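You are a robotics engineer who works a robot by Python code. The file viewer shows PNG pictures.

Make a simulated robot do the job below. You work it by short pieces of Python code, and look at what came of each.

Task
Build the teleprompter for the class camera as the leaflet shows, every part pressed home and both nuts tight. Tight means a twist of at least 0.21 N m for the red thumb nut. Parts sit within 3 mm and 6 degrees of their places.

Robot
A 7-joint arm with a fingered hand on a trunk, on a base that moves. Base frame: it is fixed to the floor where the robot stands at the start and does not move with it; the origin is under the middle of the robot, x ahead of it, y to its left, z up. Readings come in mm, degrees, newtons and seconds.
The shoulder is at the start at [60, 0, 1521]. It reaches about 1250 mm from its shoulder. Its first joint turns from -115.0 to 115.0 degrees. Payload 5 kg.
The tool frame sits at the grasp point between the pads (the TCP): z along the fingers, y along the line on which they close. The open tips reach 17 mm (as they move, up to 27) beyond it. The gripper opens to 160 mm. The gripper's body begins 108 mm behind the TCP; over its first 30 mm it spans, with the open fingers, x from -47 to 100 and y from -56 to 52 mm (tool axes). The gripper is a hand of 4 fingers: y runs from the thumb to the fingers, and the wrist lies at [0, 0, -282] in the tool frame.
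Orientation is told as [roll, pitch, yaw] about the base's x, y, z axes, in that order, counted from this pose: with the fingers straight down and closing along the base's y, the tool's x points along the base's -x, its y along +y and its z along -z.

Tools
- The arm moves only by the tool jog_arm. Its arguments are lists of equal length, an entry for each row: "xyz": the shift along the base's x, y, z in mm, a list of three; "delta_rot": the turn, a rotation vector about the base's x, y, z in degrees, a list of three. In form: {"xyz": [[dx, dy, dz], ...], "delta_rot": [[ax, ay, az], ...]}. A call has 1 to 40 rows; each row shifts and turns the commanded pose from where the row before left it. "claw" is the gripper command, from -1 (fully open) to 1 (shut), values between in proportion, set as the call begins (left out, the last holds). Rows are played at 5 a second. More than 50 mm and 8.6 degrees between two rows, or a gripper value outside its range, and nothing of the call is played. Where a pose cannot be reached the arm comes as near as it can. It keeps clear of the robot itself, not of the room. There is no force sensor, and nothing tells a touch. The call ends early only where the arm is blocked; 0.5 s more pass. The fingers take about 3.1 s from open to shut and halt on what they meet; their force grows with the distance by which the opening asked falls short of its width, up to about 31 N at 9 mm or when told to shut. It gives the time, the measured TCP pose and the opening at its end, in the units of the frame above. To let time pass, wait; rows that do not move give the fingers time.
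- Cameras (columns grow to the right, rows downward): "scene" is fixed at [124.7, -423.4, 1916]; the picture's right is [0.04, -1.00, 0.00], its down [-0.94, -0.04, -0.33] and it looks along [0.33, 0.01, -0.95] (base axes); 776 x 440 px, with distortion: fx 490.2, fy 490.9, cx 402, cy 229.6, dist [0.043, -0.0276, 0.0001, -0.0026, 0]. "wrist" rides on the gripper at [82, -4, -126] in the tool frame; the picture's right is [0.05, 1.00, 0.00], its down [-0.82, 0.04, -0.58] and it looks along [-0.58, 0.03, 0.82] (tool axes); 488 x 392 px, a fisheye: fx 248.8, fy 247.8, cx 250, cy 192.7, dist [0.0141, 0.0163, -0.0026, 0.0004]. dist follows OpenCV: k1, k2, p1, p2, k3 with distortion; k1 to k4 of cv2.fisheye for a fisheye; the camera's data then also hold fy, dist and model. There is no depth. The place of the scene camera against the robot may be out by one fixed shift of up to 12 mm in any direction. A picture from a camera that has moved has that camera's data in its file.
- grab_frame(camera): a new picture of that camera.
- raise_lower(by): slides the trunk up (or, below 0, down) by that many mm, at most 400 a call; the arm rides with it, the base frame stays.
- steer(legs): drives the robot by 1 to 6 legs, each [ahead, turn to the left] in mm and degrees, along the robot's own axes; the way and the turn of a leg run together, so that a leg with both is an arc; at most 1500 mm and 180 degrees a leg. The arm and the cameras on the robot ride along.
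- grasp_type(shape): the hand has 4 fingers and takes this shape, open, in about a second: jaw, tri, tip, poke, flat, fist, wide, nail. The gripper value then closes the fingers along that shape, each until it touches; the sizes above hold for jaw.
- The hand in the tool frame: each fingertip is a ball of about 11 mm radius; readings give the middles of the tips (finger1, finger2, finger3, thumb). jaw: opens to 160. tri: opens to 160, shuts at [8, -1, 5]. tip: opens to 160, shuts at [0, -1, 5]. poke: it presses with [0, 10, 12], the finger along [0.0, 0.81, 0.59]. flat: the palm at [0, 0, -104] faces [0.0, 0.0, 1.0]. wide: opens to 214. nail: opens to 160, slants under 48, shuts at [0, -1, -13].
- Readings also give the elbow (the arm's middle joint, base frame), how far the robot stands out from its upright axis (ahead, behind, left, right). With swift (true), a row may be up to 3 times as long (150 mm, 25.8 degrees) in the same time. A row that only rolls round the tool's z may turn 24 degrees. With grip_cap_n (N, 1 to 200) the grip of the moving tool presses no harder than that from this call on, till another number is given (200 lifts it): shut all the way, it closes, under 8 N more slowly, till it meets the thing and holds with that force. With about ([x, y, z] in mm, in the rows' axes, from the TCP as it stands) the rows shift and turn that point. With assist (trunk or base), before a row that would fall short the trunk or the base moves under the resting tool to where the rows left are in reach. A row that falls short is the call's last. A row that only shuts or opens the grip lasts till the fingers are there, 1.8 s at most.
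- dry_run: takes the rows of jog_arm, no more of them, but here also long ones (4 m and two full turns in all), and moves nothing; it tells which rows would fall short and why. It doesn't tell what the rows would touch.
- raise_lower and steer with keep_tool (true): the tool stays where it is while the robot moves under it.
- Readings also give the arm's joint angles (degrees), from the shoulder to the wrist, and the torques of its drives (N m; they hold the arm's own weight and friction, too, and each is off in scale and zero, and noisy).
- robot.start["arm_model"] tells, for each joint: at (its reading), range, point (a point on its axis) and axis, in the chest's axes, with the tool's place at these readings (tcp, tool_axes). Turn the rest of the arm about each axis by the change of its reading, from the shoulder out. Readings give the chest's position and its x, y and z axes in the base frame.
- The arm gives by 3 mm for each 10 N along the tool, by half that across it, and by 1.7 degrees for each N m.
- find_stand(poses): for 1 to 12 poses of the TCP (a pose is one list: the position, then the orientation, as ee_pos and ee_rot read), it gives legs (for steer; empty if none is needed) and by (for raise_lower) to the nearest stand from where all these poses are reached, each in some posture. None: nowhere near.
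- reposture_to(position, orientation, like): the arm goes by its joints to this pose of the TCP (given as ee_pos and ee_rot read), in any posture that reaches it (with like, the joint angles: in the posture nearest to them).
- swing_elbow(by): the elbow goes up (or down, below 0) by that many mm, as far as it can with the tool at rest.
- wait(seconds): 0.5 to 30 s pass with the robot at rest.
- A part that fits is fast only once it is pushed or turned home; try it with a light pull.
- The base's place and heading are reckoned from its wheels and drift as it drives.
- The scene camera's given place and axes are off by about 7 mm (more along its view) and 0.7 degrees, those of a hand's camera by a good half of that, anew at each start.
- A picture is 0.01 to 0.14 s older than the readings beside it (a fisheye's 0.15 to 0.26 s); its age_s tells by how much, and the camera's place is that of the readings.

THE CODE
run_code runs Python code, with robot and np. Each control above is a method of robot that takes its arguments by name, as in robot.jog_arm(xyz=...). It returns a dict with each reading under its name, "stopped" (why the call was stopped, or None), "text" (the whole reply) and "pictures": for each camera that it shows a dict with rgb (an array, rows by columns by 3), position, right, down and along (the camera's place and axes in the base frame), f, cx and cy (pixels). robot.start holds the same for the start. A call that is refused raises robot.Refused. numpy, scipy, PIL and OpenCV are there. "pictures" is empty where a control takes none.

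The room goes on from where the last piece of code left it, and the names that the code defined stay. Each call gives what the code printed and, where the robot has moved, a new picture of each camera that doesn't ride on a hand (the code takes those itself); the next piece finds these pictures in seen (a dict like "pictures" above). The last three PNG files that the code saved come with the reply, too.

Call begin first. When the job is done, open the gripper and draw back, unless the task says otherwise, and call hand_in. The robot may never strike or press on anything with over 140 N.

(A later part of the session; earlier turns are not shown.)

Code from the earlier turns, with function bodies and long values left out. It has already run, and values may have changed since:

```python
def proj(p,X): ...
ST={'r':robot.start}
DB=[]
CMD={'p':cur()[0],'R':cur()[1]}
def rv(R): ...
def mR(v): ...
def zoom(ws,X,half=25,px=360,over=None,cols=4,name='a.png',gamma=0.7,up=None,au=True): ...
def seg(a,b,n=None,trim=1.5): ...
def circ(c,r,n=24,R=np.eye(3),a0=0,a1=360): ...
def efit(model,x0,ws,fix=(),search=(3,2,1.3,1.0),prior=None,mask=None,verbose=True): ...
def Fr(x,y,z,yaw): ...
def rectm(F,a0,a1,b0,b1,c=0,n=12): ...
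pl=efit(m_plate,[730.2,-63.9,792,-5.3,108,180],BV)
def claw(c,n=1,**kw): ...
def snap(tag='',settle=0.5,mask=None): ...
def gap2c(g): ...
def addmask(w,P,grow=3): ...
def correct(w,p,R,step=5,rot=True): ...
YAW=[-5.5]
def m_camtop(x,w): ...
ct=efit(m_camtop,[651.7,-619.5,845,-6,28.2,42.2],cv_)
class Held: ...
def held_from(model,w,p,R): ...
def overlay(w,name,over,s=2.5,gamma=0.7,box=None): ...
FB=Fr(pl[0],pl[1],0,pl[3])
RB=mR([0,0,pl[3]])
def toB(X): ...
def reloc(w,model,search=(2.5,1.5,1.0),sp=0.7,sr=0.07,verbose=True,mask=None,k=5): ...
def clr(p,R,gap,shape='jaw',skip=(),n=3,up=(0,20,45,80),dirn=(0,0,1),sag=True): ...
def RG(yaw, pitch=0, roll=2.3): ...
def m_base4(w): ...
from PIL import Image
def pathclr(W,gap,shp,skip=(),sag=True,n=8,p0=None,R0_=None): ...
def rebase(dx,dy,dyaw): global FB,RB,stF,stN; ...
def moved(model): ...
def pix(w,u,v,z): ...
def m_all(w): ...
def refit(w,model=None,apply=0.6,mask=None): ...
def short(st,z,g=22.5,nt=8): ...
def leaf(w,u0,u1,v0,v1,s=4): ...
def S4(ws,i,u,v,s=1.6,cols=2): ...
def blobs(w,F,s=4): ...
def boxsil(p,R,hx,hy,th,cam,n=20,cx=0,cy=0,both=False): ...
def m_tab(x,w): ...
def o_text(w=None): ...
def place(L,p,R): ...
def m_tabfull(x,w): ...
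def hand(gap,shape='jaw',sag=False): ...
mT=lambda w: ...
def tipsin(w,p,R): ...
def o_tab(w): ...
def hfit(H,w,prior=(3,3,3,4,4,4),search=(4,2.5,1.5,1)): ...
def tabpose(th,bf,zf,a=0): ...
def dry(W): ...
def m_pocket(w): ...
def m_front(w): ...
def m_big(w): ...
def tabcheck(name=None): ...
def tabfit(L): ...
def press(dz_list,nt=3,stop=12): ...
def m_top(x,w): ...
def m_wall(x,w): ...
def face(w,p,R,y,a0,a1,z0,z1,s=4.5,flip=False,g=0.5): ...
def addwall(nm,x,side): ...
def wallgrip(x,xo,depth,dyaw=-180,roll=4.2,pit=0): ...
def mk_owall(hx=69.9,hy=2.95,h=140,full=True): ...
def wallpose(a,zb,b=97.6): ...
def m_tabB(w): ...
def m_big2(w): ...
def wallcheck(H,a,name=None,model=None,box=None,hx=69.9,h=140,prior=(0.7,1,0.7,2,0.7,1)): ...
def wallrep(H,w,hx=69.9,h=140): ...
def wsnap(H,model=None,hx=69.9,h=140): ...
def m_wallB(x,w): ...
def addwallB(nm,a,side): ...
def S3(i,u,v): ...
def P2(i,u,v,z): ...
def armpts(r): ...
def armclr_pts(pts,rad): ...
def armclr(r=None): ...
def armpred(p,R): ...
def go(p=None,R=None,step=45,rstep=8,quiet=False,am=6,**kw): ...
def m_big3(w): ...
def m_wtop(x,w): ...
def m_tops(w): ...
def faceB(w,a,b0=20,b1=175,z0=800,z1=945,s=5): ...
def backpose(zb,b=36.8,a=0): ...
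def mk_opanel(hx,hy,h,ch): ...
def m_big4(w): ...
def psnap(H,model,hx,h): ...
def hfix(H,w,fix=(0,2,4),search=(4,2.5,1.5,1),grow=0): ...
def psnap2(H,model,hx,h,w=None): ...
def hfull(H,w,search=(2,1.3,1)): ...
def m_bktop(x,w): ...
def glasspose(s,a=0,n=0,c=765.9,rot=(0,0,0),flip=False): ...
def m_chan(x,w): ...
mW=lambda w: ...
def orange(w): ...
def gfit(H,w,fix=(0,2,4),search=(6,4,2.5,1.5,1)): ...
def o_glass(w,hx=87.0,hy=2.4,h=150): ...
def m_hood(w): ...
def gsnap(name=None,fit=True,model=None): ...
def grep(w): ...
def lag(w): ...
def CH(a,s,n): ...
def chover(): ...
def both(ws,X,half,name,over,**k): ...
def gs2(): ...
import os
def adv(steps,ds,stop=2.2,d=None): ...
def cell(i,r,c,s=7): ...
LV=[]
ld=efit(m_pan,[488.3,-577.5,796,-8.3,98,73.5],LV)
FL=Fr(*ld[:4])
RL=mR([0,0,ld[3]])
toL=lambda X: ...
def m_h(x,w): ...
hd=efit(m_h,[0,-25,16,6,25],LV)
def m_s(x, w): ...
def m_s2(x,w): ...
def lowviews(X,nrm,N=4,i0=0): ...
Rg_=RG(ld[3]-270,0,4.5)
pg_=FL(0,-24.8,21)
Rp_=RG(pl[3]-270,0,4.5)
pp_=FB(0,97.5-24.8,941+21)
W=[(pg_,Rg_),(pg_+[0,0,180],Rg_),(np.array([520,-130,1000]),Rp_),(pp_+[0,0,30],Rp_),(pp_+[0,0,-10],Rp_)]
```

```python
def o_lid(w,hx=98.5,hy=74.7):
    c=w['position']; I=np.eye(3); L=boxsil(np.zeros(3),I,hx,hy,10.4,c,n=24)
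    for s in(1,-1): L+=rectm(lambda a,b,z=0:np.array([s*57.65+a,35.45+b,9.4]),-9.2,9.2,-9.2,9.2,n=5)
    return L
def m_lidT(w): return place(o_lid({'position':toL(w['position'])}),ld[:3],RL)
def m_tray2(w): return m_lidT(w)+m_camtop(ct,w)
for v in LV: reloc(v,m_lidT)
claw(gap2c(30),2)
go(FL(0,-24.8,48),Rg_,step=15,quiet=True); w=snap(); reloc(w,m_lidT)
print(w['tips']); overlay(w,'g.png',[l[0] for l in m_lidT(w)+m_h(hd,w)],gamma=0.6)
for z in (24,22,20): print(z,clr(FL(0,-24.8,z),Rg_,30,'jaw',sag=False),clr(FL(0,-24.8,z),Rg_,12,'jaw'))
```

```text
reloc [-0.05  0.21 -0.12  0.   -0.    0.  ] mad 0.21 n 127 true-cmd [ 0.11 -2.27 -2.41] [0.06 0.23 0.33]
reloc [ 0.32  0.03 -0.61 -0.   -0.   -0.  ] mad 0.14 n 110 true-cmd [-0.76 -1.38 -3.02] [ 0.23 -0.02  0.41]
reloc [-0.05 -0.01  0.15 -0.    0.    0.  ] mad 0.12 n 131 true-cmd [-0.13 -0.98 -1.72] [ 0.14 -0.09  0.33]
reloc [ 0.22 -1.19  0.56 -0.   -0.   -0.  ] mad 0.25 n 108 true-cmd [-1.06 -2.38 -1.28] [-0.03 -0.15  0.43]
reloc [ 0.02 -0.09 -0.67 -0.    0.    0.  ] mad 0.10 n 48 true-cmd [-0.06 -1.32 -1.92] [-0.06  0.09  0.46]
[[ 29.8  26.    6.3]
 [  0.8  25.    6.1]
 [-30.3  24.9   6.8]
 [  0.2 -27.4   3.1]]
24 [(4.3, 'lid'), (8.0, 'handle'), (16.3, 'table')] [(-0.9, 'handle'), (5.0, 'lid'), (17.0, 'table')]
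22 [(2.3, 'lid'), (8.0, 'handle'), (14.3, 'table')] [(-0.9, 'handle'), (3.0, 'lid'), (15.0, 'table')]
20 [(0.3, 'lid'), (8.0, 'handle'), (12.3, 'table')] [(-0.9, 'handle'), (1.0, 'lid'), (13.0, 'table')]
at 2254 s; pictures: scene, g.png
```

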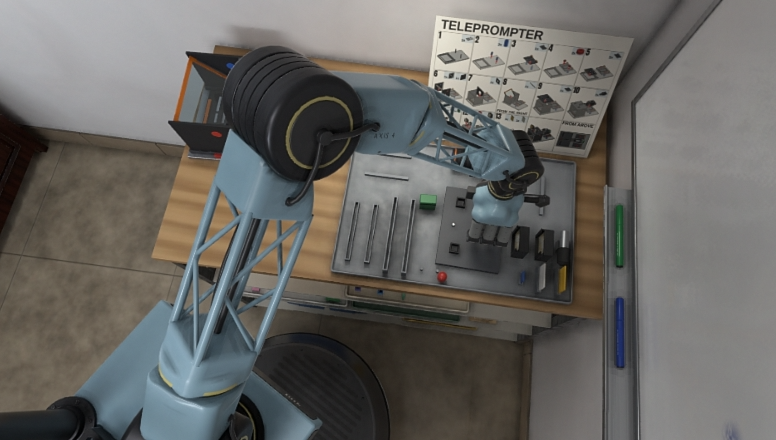

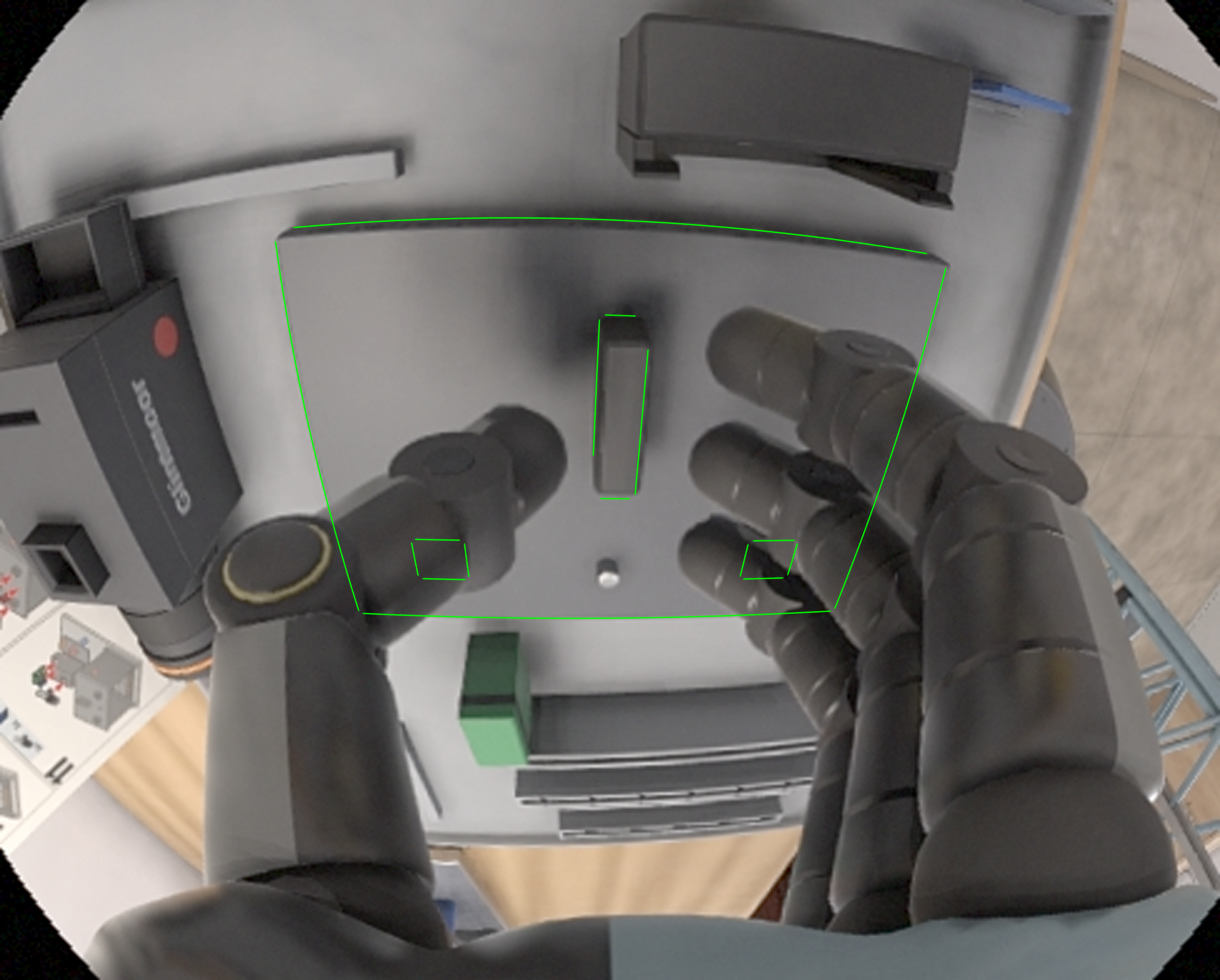

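```python
w0=w
correct(w,FL(0,-24.8,30),Rg_,step=6); w=snap(); reloc(w,m_lidT); print(toL(w['tp']))
ims=[face(v,ld[:3],RL,-74.7,-110,110,-25,12,s=7,g=0.9) for v in (w0,w)]
Image.fromarray(np.vstack(ims)).save('a.png')
```

```text
reloc [ 0.2  -0.45 -0.71  0.   -0.    0.  ] mad 0.13 n 54 true-cmd [-0.19 -1.36 -2.4 ] [-0.08  0.14  0.43]
[ -0.12 -24.86  29.52]
at 2256 s; pictures: scene, a.png
```

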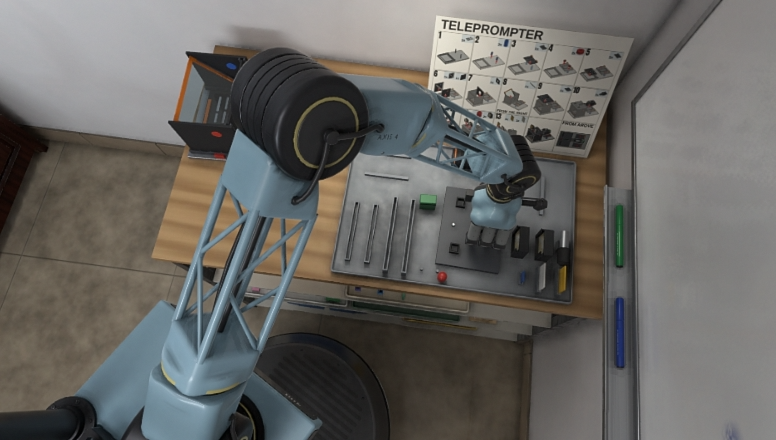

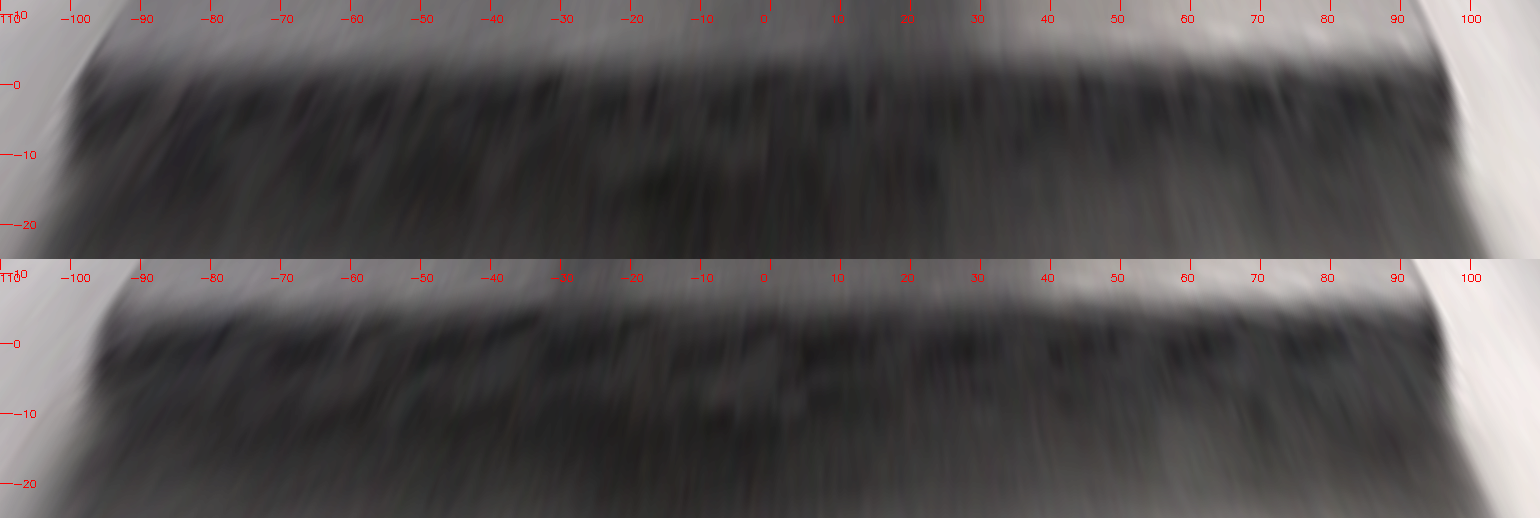

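```python
def m_top(x,w): return rectm(Fr(*x[:4]),-x[4],x[4],-x[5],x[5],n=20)
def m_ld2(x,w): return boxsil(np.array(x[:3]),mR([0,0,x[3]]),x[4],x[5],10.4,w['position'],n=20,both=True)
print(efit(m_ld2,ld,LV+[w0,w],search=(1.5,1.2,1)))
correct(w,FL(0,-24.8,21.5),Rg_,step=3); w=snap(); reloc(w,m_lidT); print(toL(w['tp']),w['tq'])
claw(1,1,grip_cap_n=8); claw(1,2); print(ST['r']['finger_gap']); claw(1,3,grip_cap_n=200)
w=snap(); reloc(w,m_lidT); print(w['gap'],w['tips'],toL(w['tp']),w['tq']); overlay(w,'g.png',[l[0] for l in m_lidT(w)+m_h(hd,w)],gamma=0.6)
```

```text
[ 488.26 -577.41  795.34   -8.04   98.52   74.65] mad 0.20 n 445 sd [0.05 0.04 0.09 0.03 0.06 0.04]
[ 488.26 -577.41  795.34   -8.04   98.52   74.65]
reloc [ 0.64 -0.69 -1.03 -0.    0.   -0.  ] mad 0.15 n 59 true-cmd [-0.07 -1.53 -1.83] [-0.1   0.12  0.42]
[  0.14 -24.95  22.07] [  0.41 -41.11  -5.52 -11.23   0.2    0.06   0.19]
7.4
reloc [ 1.03 -0.7  -0.25 -0.   -0.    0.  ] mad 0.15 n 45 true-cmd [-0.31 -1.64 -2.12] [-0.03  0.29  0.39]
7.8 [[ 30.   12.    6. ]
 [  0.3  14.1   5.7]
 [-29.9  12.4   6.4]
 [ -0.8 -17.4   4.3]] [ -0.08 -25.1   21.78] [ -0.74 -41.03  -5.67 -10.95   0.28   0.13  -0.05]
at 2260 s; pictures: scene, g.png
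```

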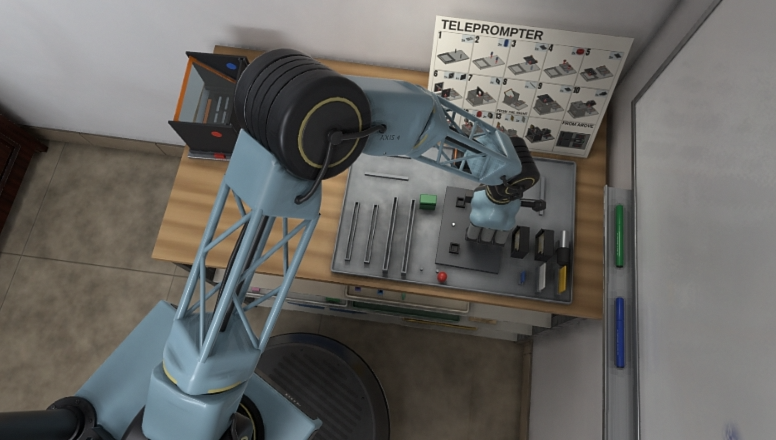

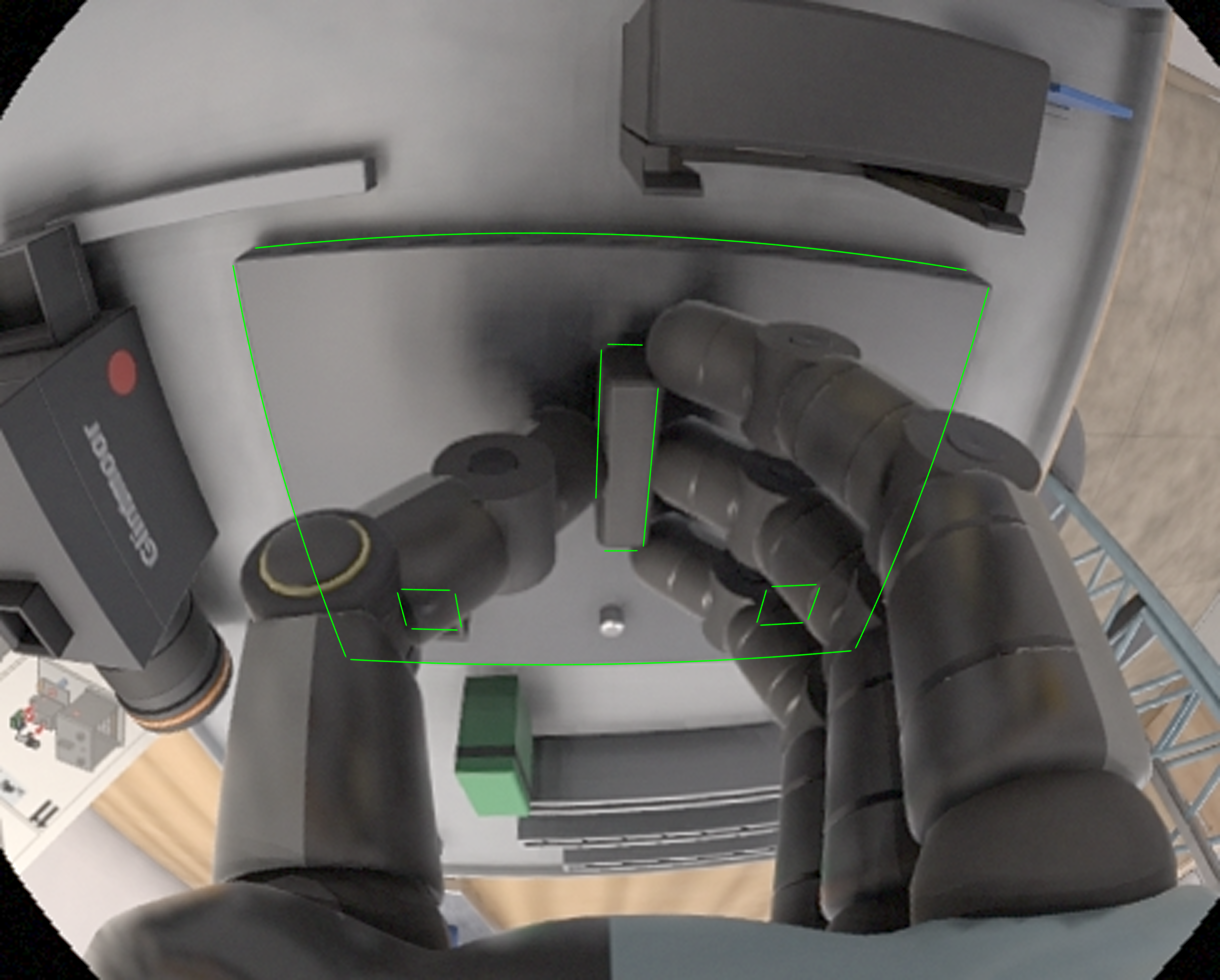

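```python
def o_lid2(w,hx=98.5,hy=74.65):
    c=w['position']; I=np.eye(3); L=boxsil(np.zeros(3),I,hx,hy,10.4,c,n=30,both=True)
    L+=boxsil(np.array([0,-24.8,21.]),I,5.8,24.45,21,c,n=8)
    L.append(circ([0.2,44.7,7.5],3.2,10))
    return L
HL=held_from(o_lid2,w,ld[:3],RL); HL.R0=HL.R.copy()
go(CMD['p']+[0,0,12],step=3,quiet=True); w=snap(); hfit(HL,w,prior=(3,3,3,6,6,6),search=(6,4,2.5,1.5,1))
p,R=HL.world(w); print(p,rv(R@RL.T)); overlay(w,'g.png',HL.over(w),gamma=0.6)
```

```text
t 2262.0 gap 7.9 H.p [-25.63  -1.29  21.36] H.rot [0.51 0.81 0.23] tips in part [-11.73 -55.89  15.66 -13.86 -26.21  16.6  -12.29   4.    16.2   17.64 -25.02  15.17]
[ 488.43 -576.41  808.06] [-0.99 -0.5  -0.18]
at 2262 s; pictures: scene, g.png
```

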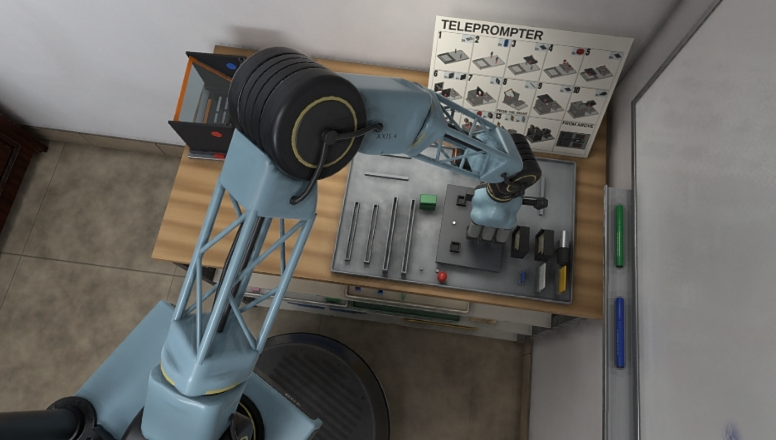

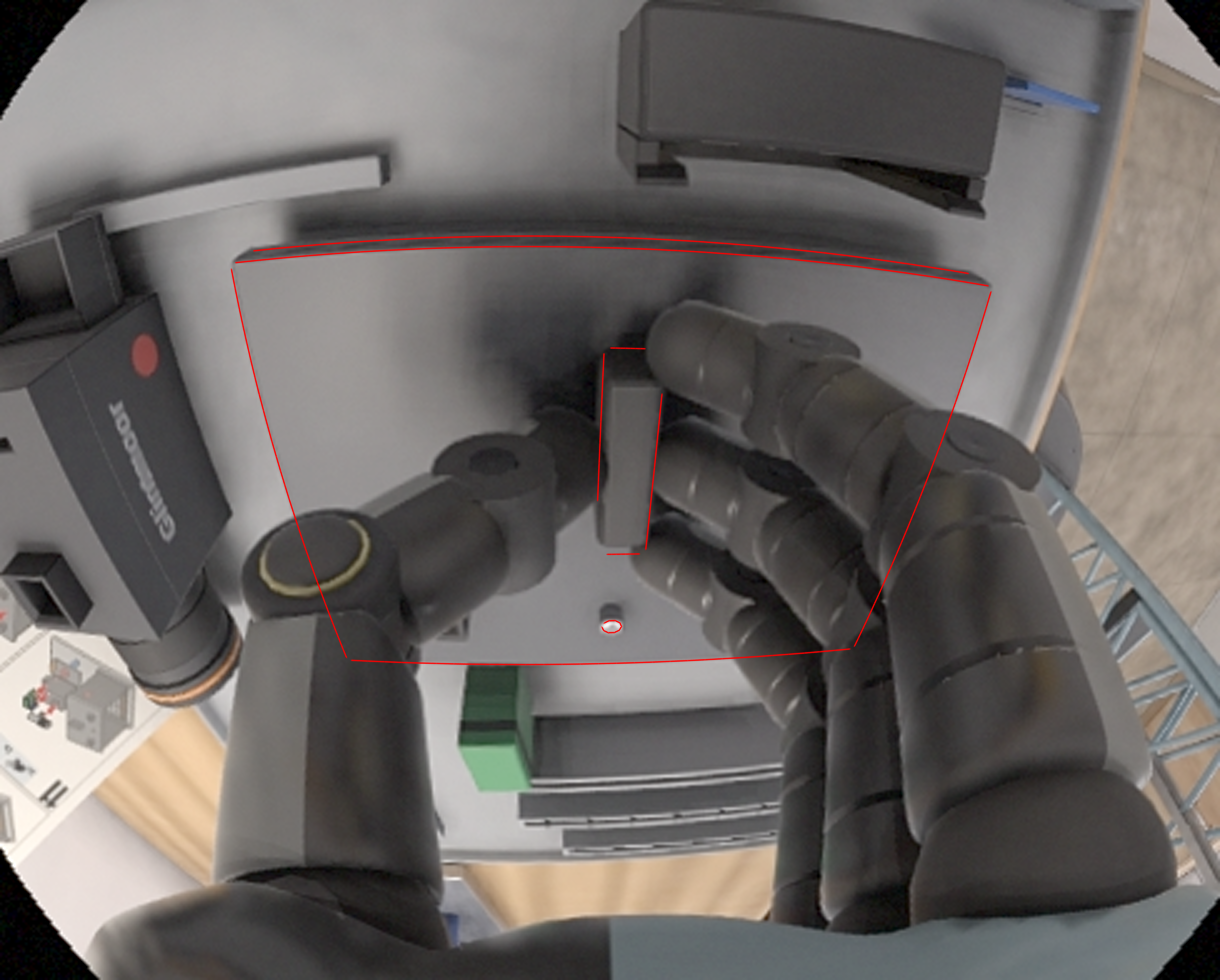

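```python
go(CMD['p']+[0,0,90],step=12,quiet=True); go([488,-600,985],step=20,quiet=True)
go([520,-130,985],Rp_,step=25,quiet=True); YAW[0]=pl[3]-270; print(ST['r']['joint angles'] if 'joint angles' in ST['r'] else ST['r'].keys())
w=snap(); hfit(HL,w,prior=(3,3,3,6,6,6),search=(3,2,1.5,1)); overlay(w,'g.png',HL.over(w),gamma=0.6)
```

```text
[-65.7, 21.7, -38.4, 124.9, 19.3, 44.3, 162.2]
t 2270.8 gap 7.8 H.p [-25.58  -1.5   21.39] H.rot [0.42 0.37 0.5 ] tips in part [-11.66 -55.8   16.09 -13.95 -26.12  16.81 -12.55   4.1   16.19  17.54 -24.77  15.42]
at 2271 s; pictures: scene, g.png
```

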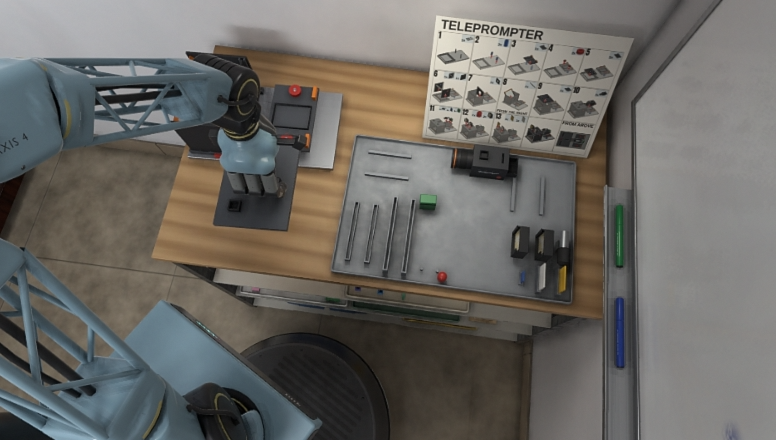

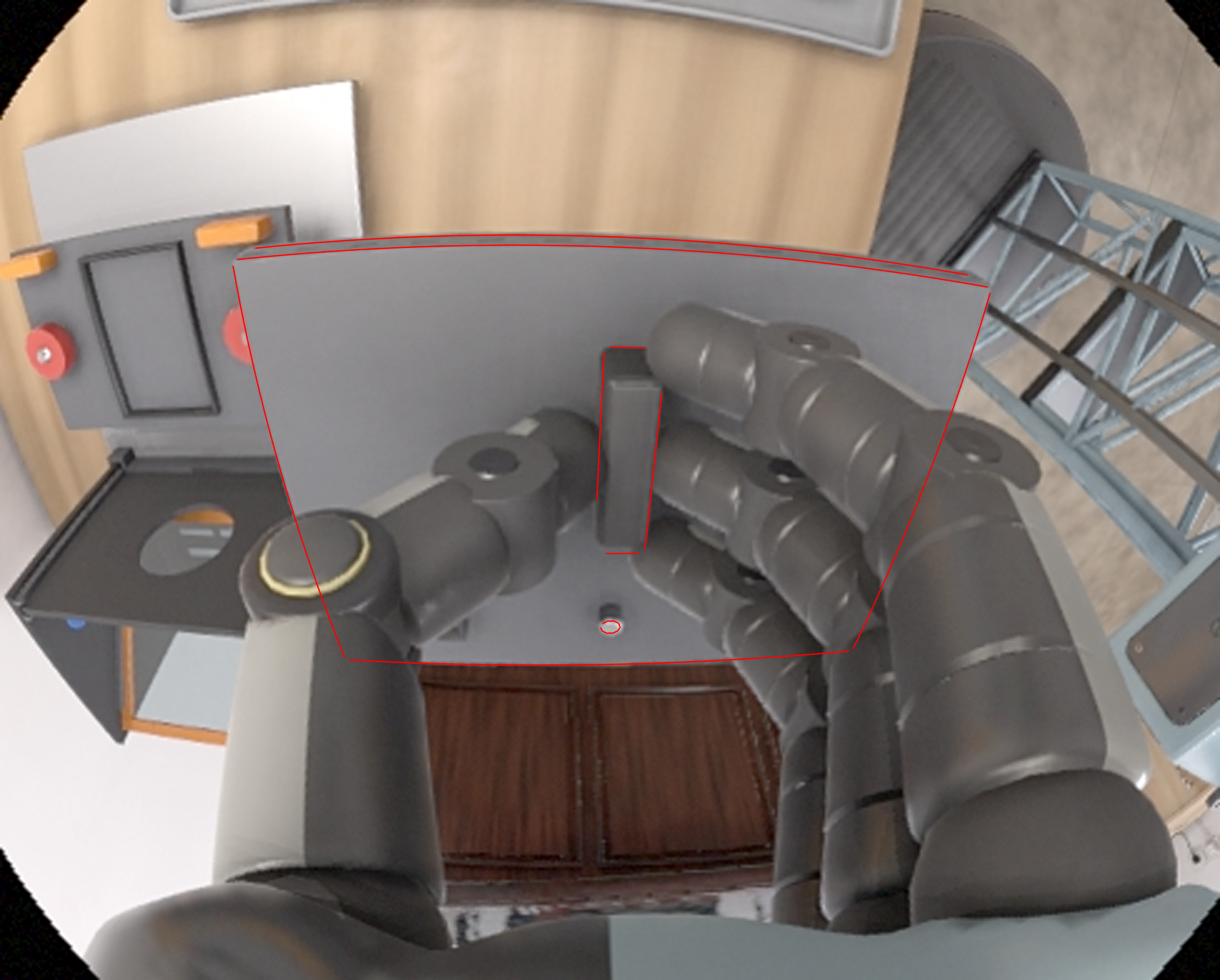

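```python
def lidpose(z,a=0,b=0,rot=(0,0,0)): return FB(a,97.5+b,z),RB@mR(rot)
go(*HL.toolpose(*lidpose(965)),step=20,quiet=True); print(ST['r']['joint angles'],armclr())
w=snap(); overlay(w,'g.png',HL.over(w)+[l[0] for l in m_big4(w)],gamma=0.6)
```

```text
[-70.4, 47.0, -41.8, 85.3, 33.2, 66.1, 168.9] (55.8, 'shelf')
at 2274 s; pictures: scene, g.png
```

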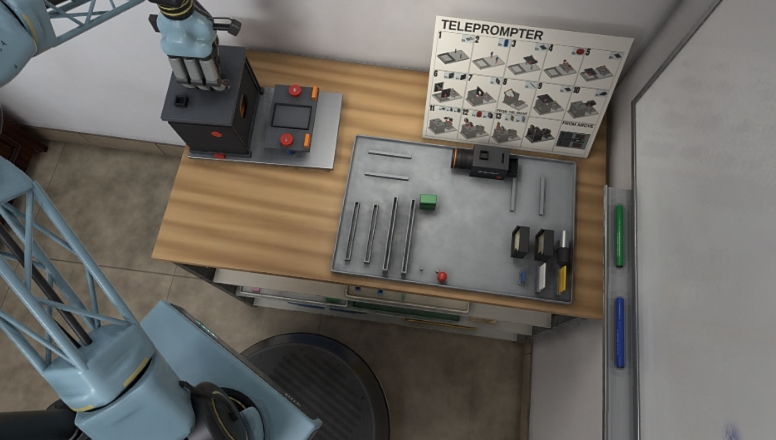

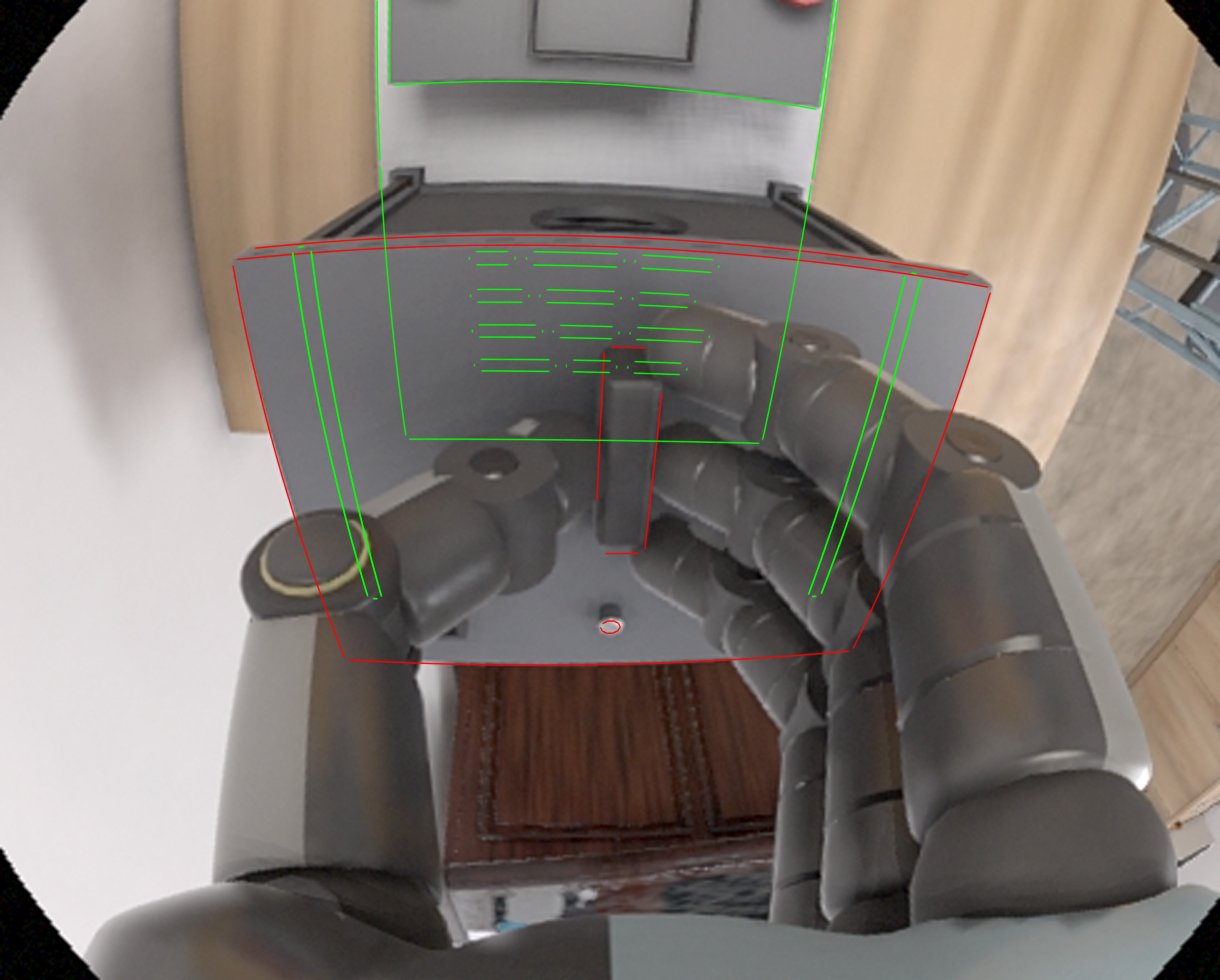

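```python
def m_rear(w):
    L=m_base4(w)[:7]+m_tops(w)
    for s in(1,-1): L.append(seg(FB(s*93.8,27.6,815),FB(s*93.8,27.6,934),30))
    return L
def lsnap(name=None,fit=True):
    w=snap()
    if fit: HL.fit(w,prior=(3,3,3,6,6,6),search=(2,1.5,1),verbose=False)
    p,R=HL.world(w); addmask(w,[p+R@[x,y,z] for x in np.linspace(-98.5,98.5,9) for y in(-74.7,74.7) for z in(0,-10.4)],1); reloc(w,m_rear)
    p,R=HL.world(w); print('lid',toB(p)-[0,97.5,0],rv(RB.T@R),'corner z',[round((p+R@[x,y,0])[2],1) for x in(-98,98) for y in(-74,74)],'tq',w['tq'][[1,3]])
    if name: overlay(w,name,HL.over(w)+[l[0] for l in m_rear(w)],gamma=0.6)
    return w
w=lsnap()
correct(w,*HL.toolpose(*lidpose(953,b=16)),step=6); w=lsnap('g.png')
both([w],FB(91,30,935),20,'z.png',[l[0] for l in m_rear(w)]+HL.over(w)); both([w],FB(-91,30,935),20,'z2.png',[l[0] for l in m_rear(w)]+HL.over(w))
Image.fromarray(np.hstack([np.array(Image.open('z.png')),np.array(Image.open('z2.png'))])).save('z3.png')
for f in('t1.png','t2.png','z.png','z2.png'): os.remove(f)
```

```text
reloc [-0.25  0.83 -0.51  0.    0.   -0.  ] mad 0.12 n 110 true-cmd [-0.88 -0.45 -1.21] [-0.03  0.11  0.31]
lid [ -1.11  -1.53 964.  ] [0.13 0.35 0.57] corner z [np.float64(964.4), np.float64(964.8), np.float64(963.2), np.float64(963.6)] tq [-42.08 -16.17]
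reloc [ 0.61  0.69 -0.14  0.   -0.    0.01] mad 0.13 n 116 true-cmd [-0.57 -0.42 -1.09] [0.06 0.01 0.32]
lid [  0.31  16.18 953.15] [ 0.03 -0.09  0.02] corner z [np.float64(953.0), np.float64(953.0), np.float64(953.3), np.float64(953.3)] tq [-43.26 -18.16]
at 2277 s; pictures: scene, g.png, z3.png
```

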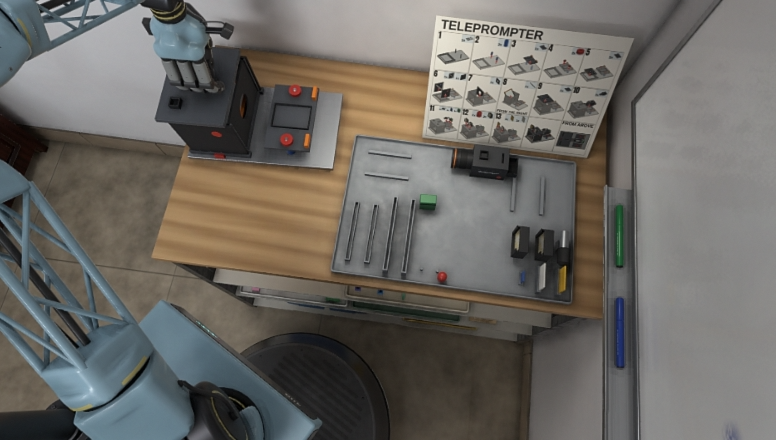

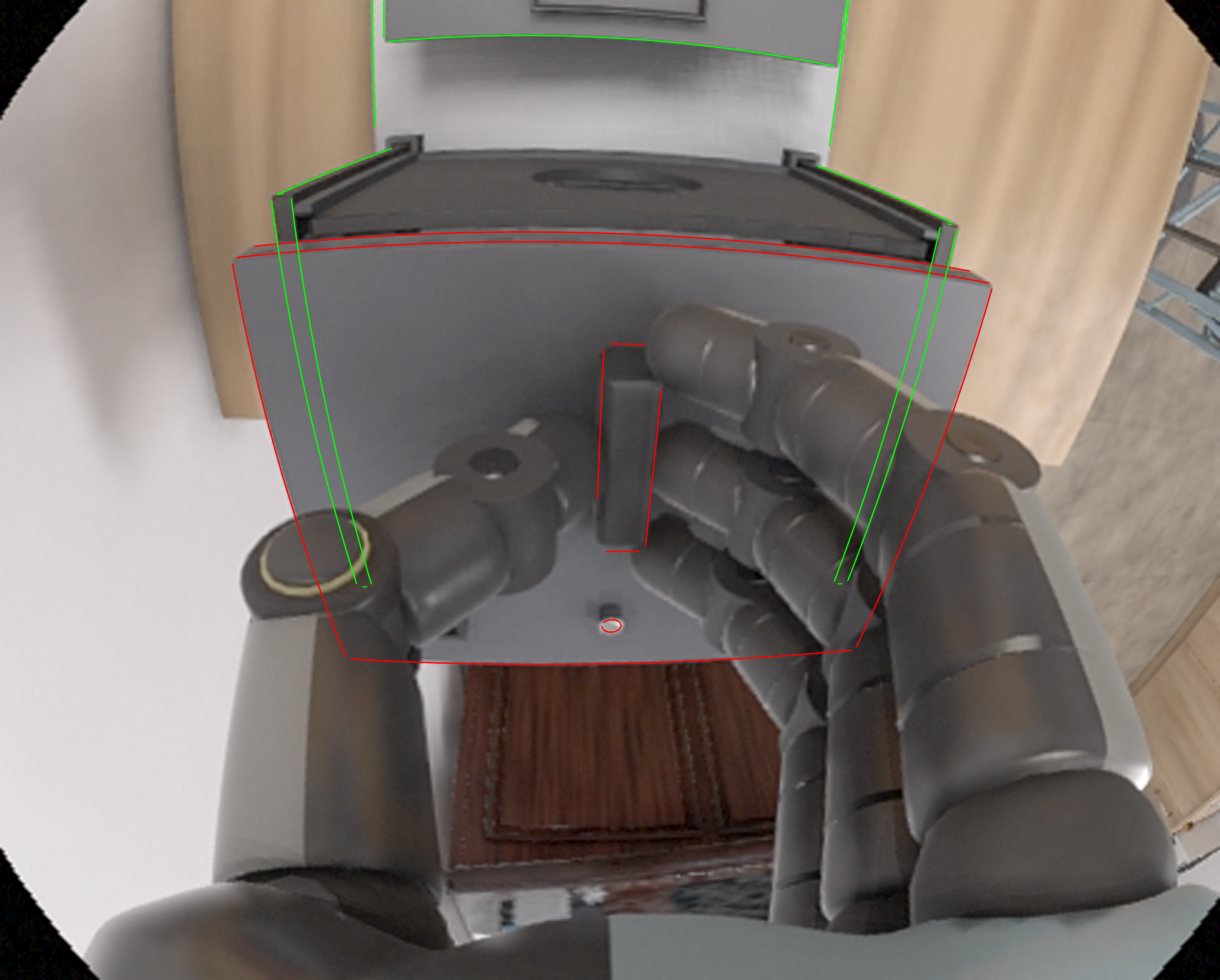

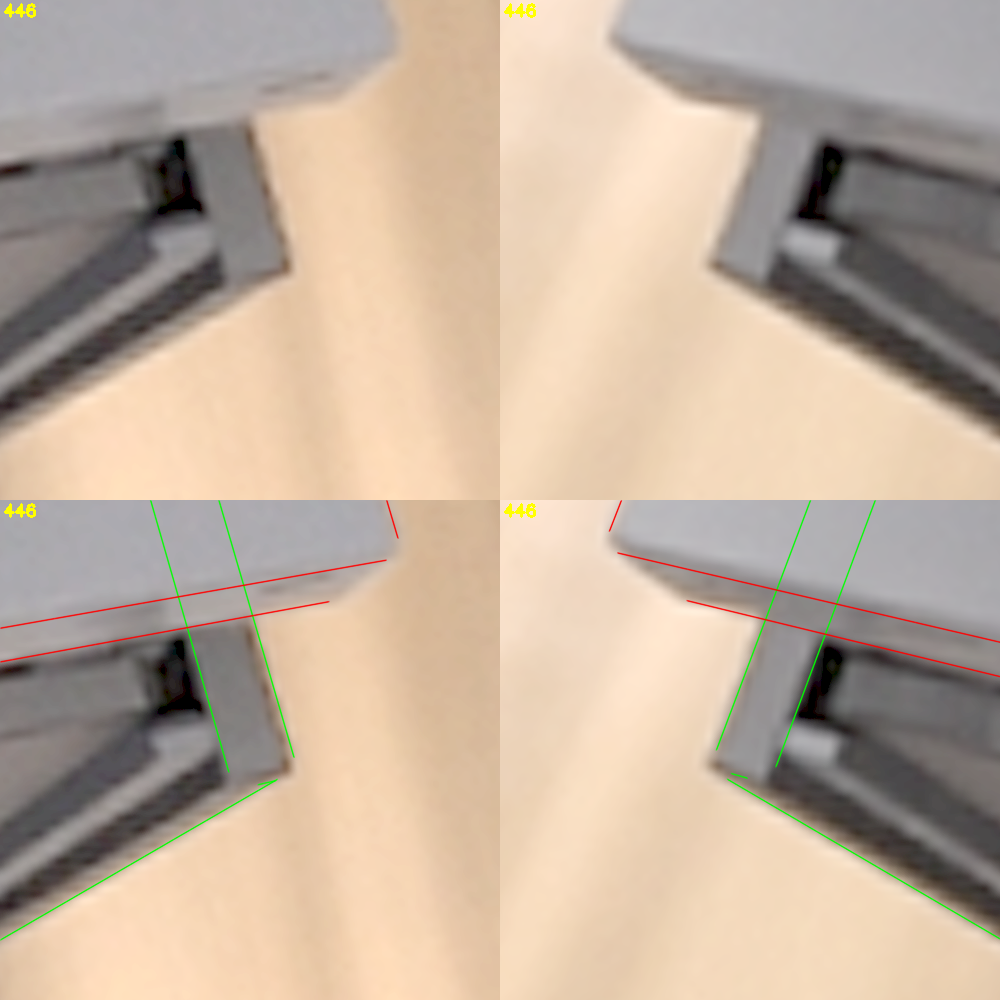

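```python
correct(w,*HL.toolpose(*lidpose(949,a=-0.35)),step=4); w=lsnap()
correct(w,*HL.toolpose(*lidpose(947.5,a=-0.35)),step=2); w=lsnap()
for k in range(3):
    go(CMD['p']+[0,0,-1.5],step=1.5,quiet=True); w=lsnap('g.png')
```

```text
reloc [-0.45  0.83  0.29  0.    0.    0.  ] mad 0.12 n 103 true-cmd [-0.66 -0.   -1.21] [ 0.11 -0.16  0.37]
lid [ -0.22   0.31 948.84] [-0.02  0.09  0.13] corner z [np.float64(949.0), np.float64(949.0), np.float64(948.7), np.float64(948.7)] tq [-42.68 -16.26]
reloc [-0.19  0.88  0.77 -0.    0.    0.  ] mad 0.12 n 100 true-cmd [-0.83 -0.38 -0.79] [0.07 0.05 0.5 ]
lid [ -0.77  -0.47 947.93] [-0.23  0.37  0.35] corner z [np.float64(948.9), np.float64(948.3), np.float64(947.6), np.float64(947.0)] tq [-42.85 -17.19]
reloc [ 0.71  1.52  1.01  0.   -0.   -0.  ] mad 0.13 n 102 true-cmd [-0.65 -0.28 -1.28] [0.13 0.01 0.5 ]
lid [ -0.56  -0.34 945.96] [-0.17  0.37  0.34] corner z [np.float64(946.8), np.float64(946.4), np.float64(945.5), np.float64(945.1)] tq [-43.32 -16.49]
reloc [ 0.11  0.43  0.62 -0.    0.    0.  ] mad 0.11 n 102 true-cmd [-0.08  0.22 -0.59] [ 0.11 -0.01  0.48]
lid [ -0.07   0.21 945.14] [-0.2   0.28  0.29] corner z [np.float64(945.9), np.float64(945.4), np.float64(944.9), np.float64(944.4)] tq [-44.   -17.47]
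reloc [-0.26  0.52 -0.04  0.    0.    0.  ] mad 0.12 n 99 true-cmd [-0.42 -0.24 -0.86] [0.08 0.05 0.49]
lid [ -0.3   -0.17 943.48] [-0.01  0.67  0.11] corner z [np.float64(944.6), np.float64(944.6), np.float64(942.3), np.float64(942.3)] tq [-42.31 -15.24]
at 2282 s; pictures: scene, g.png
```

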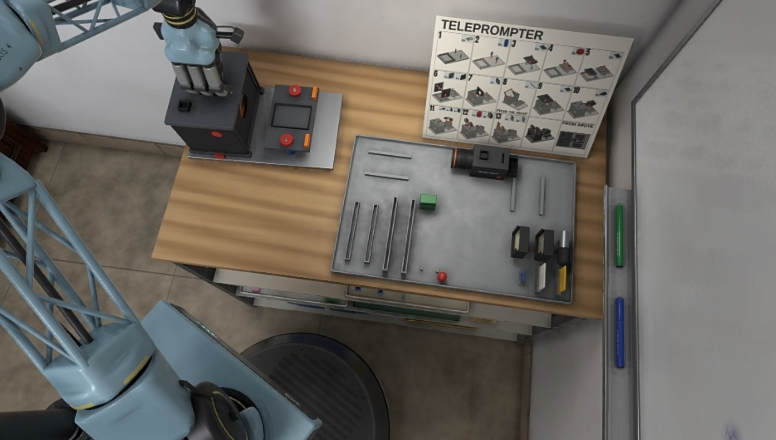

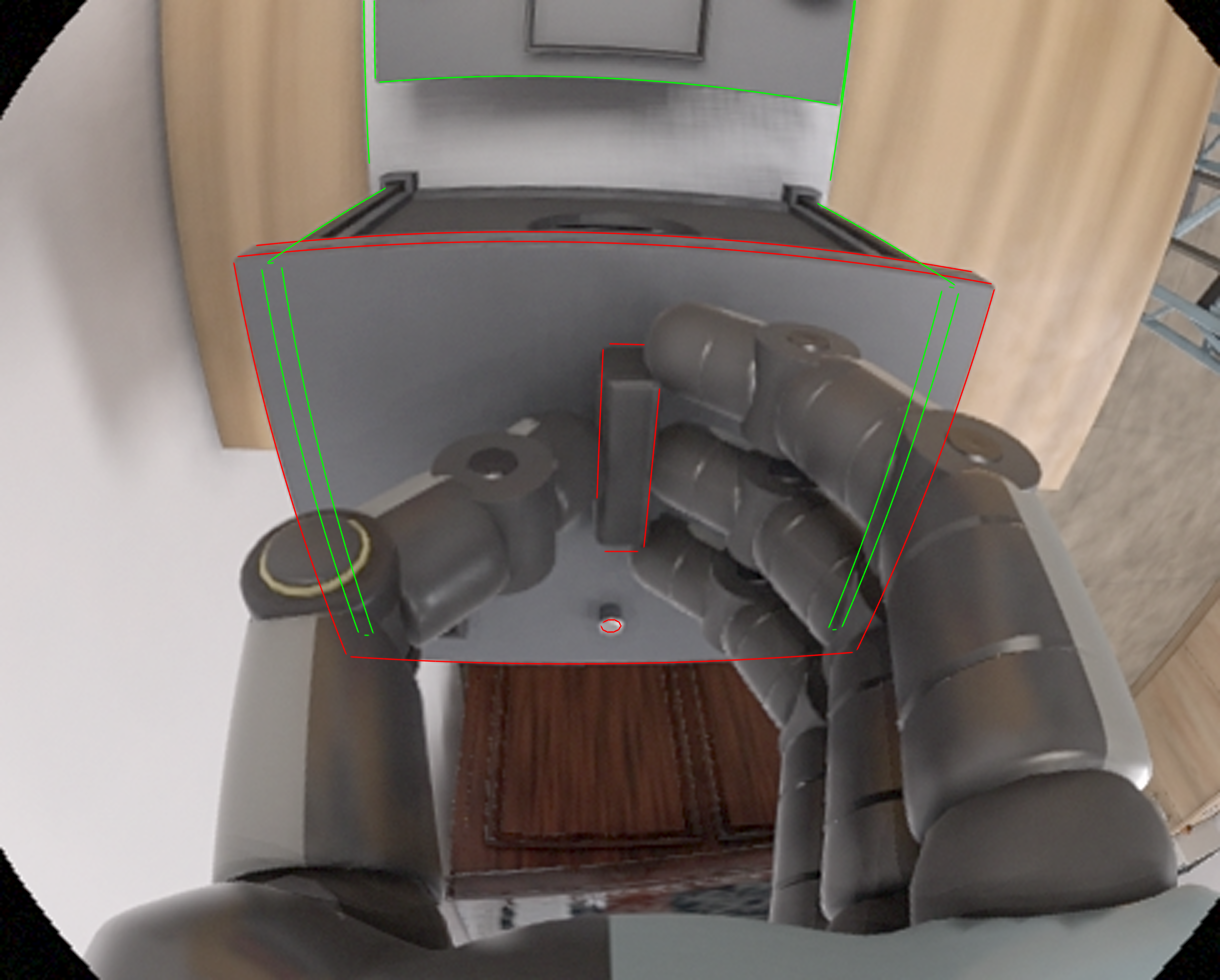

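```python
for k in range(3):
    go(CMD['p']+[0,0,-1.5],step=1.5,quiet=True); w=lsnap('g.png')
    if (w['tp']-w['cmd_p'])[2]>2.5: break
```

```text
reloc [-0.34  0.53  0.67  0.    0.01 -0.  ] mad 0.12 n 100 true-cmd [-0.29 -0.15 -1.58] [ 0.09 -0.03  0.52]
lid [ -0.05  -0.12 941.17] [-0.17  0.44  0.17] corner z [np.float64(942.1), np.float64(941.7), np.float64(940.6), np.float64(940.2)] tq [-42.26 -16.3 ]
reloc [-0.21  1.14  0.38  0.    0.    0.  ] mad 0.11 n 99 true-cmd [-0.77  0.07 -0.97] [ 0.03 -0.07  0.48]
lid [ -0.56   0.02 940.19] [-0.28  0.07  0.08] corner z [np.float64(940.7), np.float64(939.9), np.float64(940.4), np.float64(939.7)] tq [-41.66 -15.27]
reloc [ 0.89  1.22  0.65  0.   -0.    0.  ] mad 0.12 n 99 true-cmd [-0.41 -0.43 -1.4 ] [ 0.18 -0.03  0.52]
lid [ -0.11  -0.32 938.55] [0.25 0.21 0.1 ] corner z [np.float64(938.6), np.float64(939.2), np.float64(937.9), np.float64(938.5)] tq [-43.8 -14. ]
at 2285 s; pictures: scene, g.png
```

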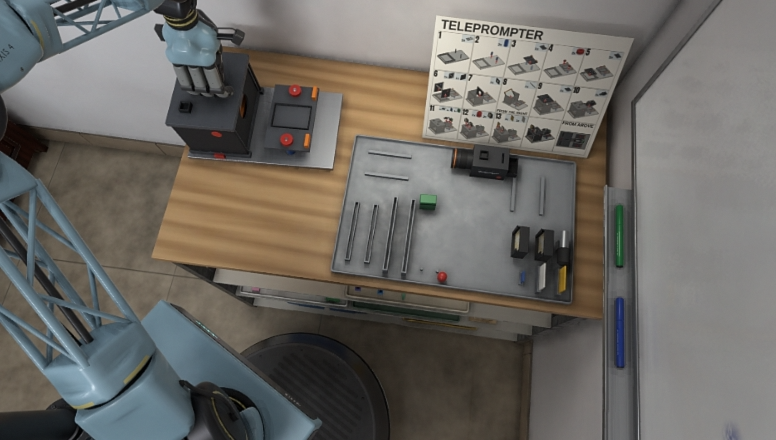

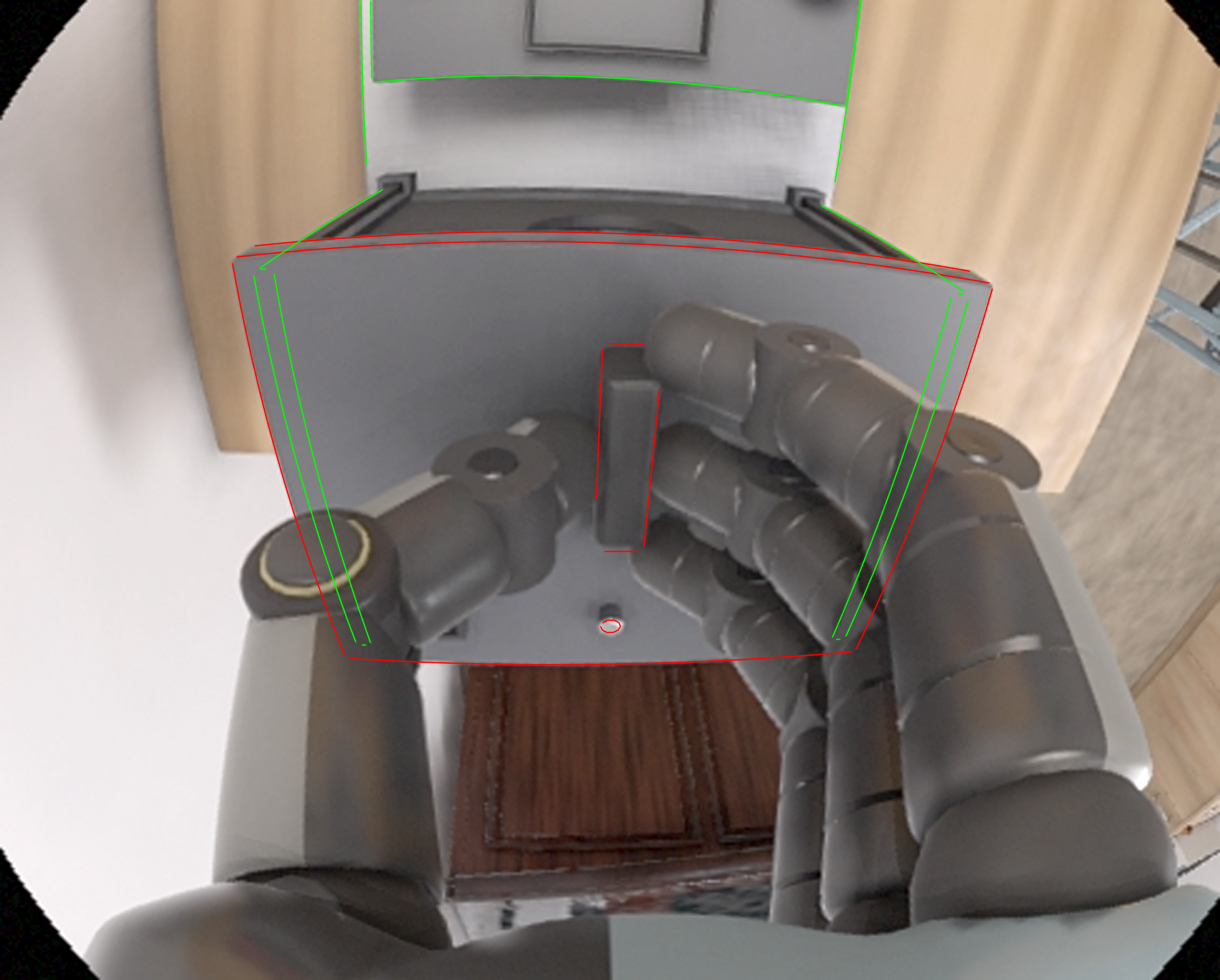

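```python
for k in range(7):
    go(CMD['p']+[0,0,-1.5],step=1.5,quiet=True); w=lsnap('g.png')
    if (w['tp']-w['cmd_p'])[2]>7: break
```

```text
reloc [ 0.87  1.26  0.66  0.   -0.    0.01] mad 0.11 n 98 true-cmd [-0.33 -0.46 -0.06] [ 0.19 -0.04  0.53]
lid [ -0.16  -0.33 938.47] [0.22 0.14 0.09] corner z [np.float64(938.4), np.float64(939.0), np.float64(937.9), np.float64(938.5)] tq [-40.43 -14.9 ]
reloc [ 0.22  1.24  0.79  0.   -0.    0.01] mad 0.12 n 99 true-cmd [-0.27 -0.07  1.41] [ 0.19 -0.15  0.51]
lid [  0.03   0.06 938.51] [0.19 0.17 0.08] corner z [np.float64(938.6), np.float64(939.1), np.float64(938.0), np.float64(938.5)] tq [-37.22 -12.48]
reloc [ 0.03  1.24  0.97  0.    0.   -0.01] mad 0.11 n 99 true-cmd [-0.25 -0.07  2.89] [ 0.18 -0.18  0.55]
lid [ -0.27   0.06 938.76] [0.17 0.03 0.08] corner z [np.float64(938.6), np.float64(939.0), np.float64(938.5), np.float64(938.9)] tq [-35.66 -12.5 ]
reloc [ 0.1   1.25  0.77  0.    0.   -0.  ] mad 0.12 n 98 true-cmd [-0.07 -0.1   4.09] [ 0.19 -0.19  0.57]
lid [ -0.22   0.08 938.56] [ 0.15 -0.02  0.08] corner z [np.float64(938.3), np.float64(938.7), np.float64(938.4), np.float64(938.8)] tq [-33.91 -11.59]
reloc [-0.2   1.42  0.34  0.    0.    0.  ] mad 0.11 n 99 true-cmd [ 0.02 -0.08  5.72] [ 0.19 -0.27  0.58]
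lid [ -0.26   0.14 938.76] [ 0.11 -0.11  0.03] corner z [np.float64(938.4), np.float64(938.7), np.float64(938.8), np.float64(939.1)] tq [-31.36 -10.49]
reloc [-0.33  1.24  0.2   0.    0.    0.01] mad 0.11 n 98 true-cmd [ 0.06 -0.08  7.05] [ 0.18 -0.31  0.53]
lid [ -0.26   0.13 938.78] [ 0.09 -0.09  0.01] corner z [np.float64(938.5), np.float64(938.8), np.float64(938.8), np.float64(939.0)] tq [-29.    -8.16]
at 2291 s; pictures: scene, g.png
```

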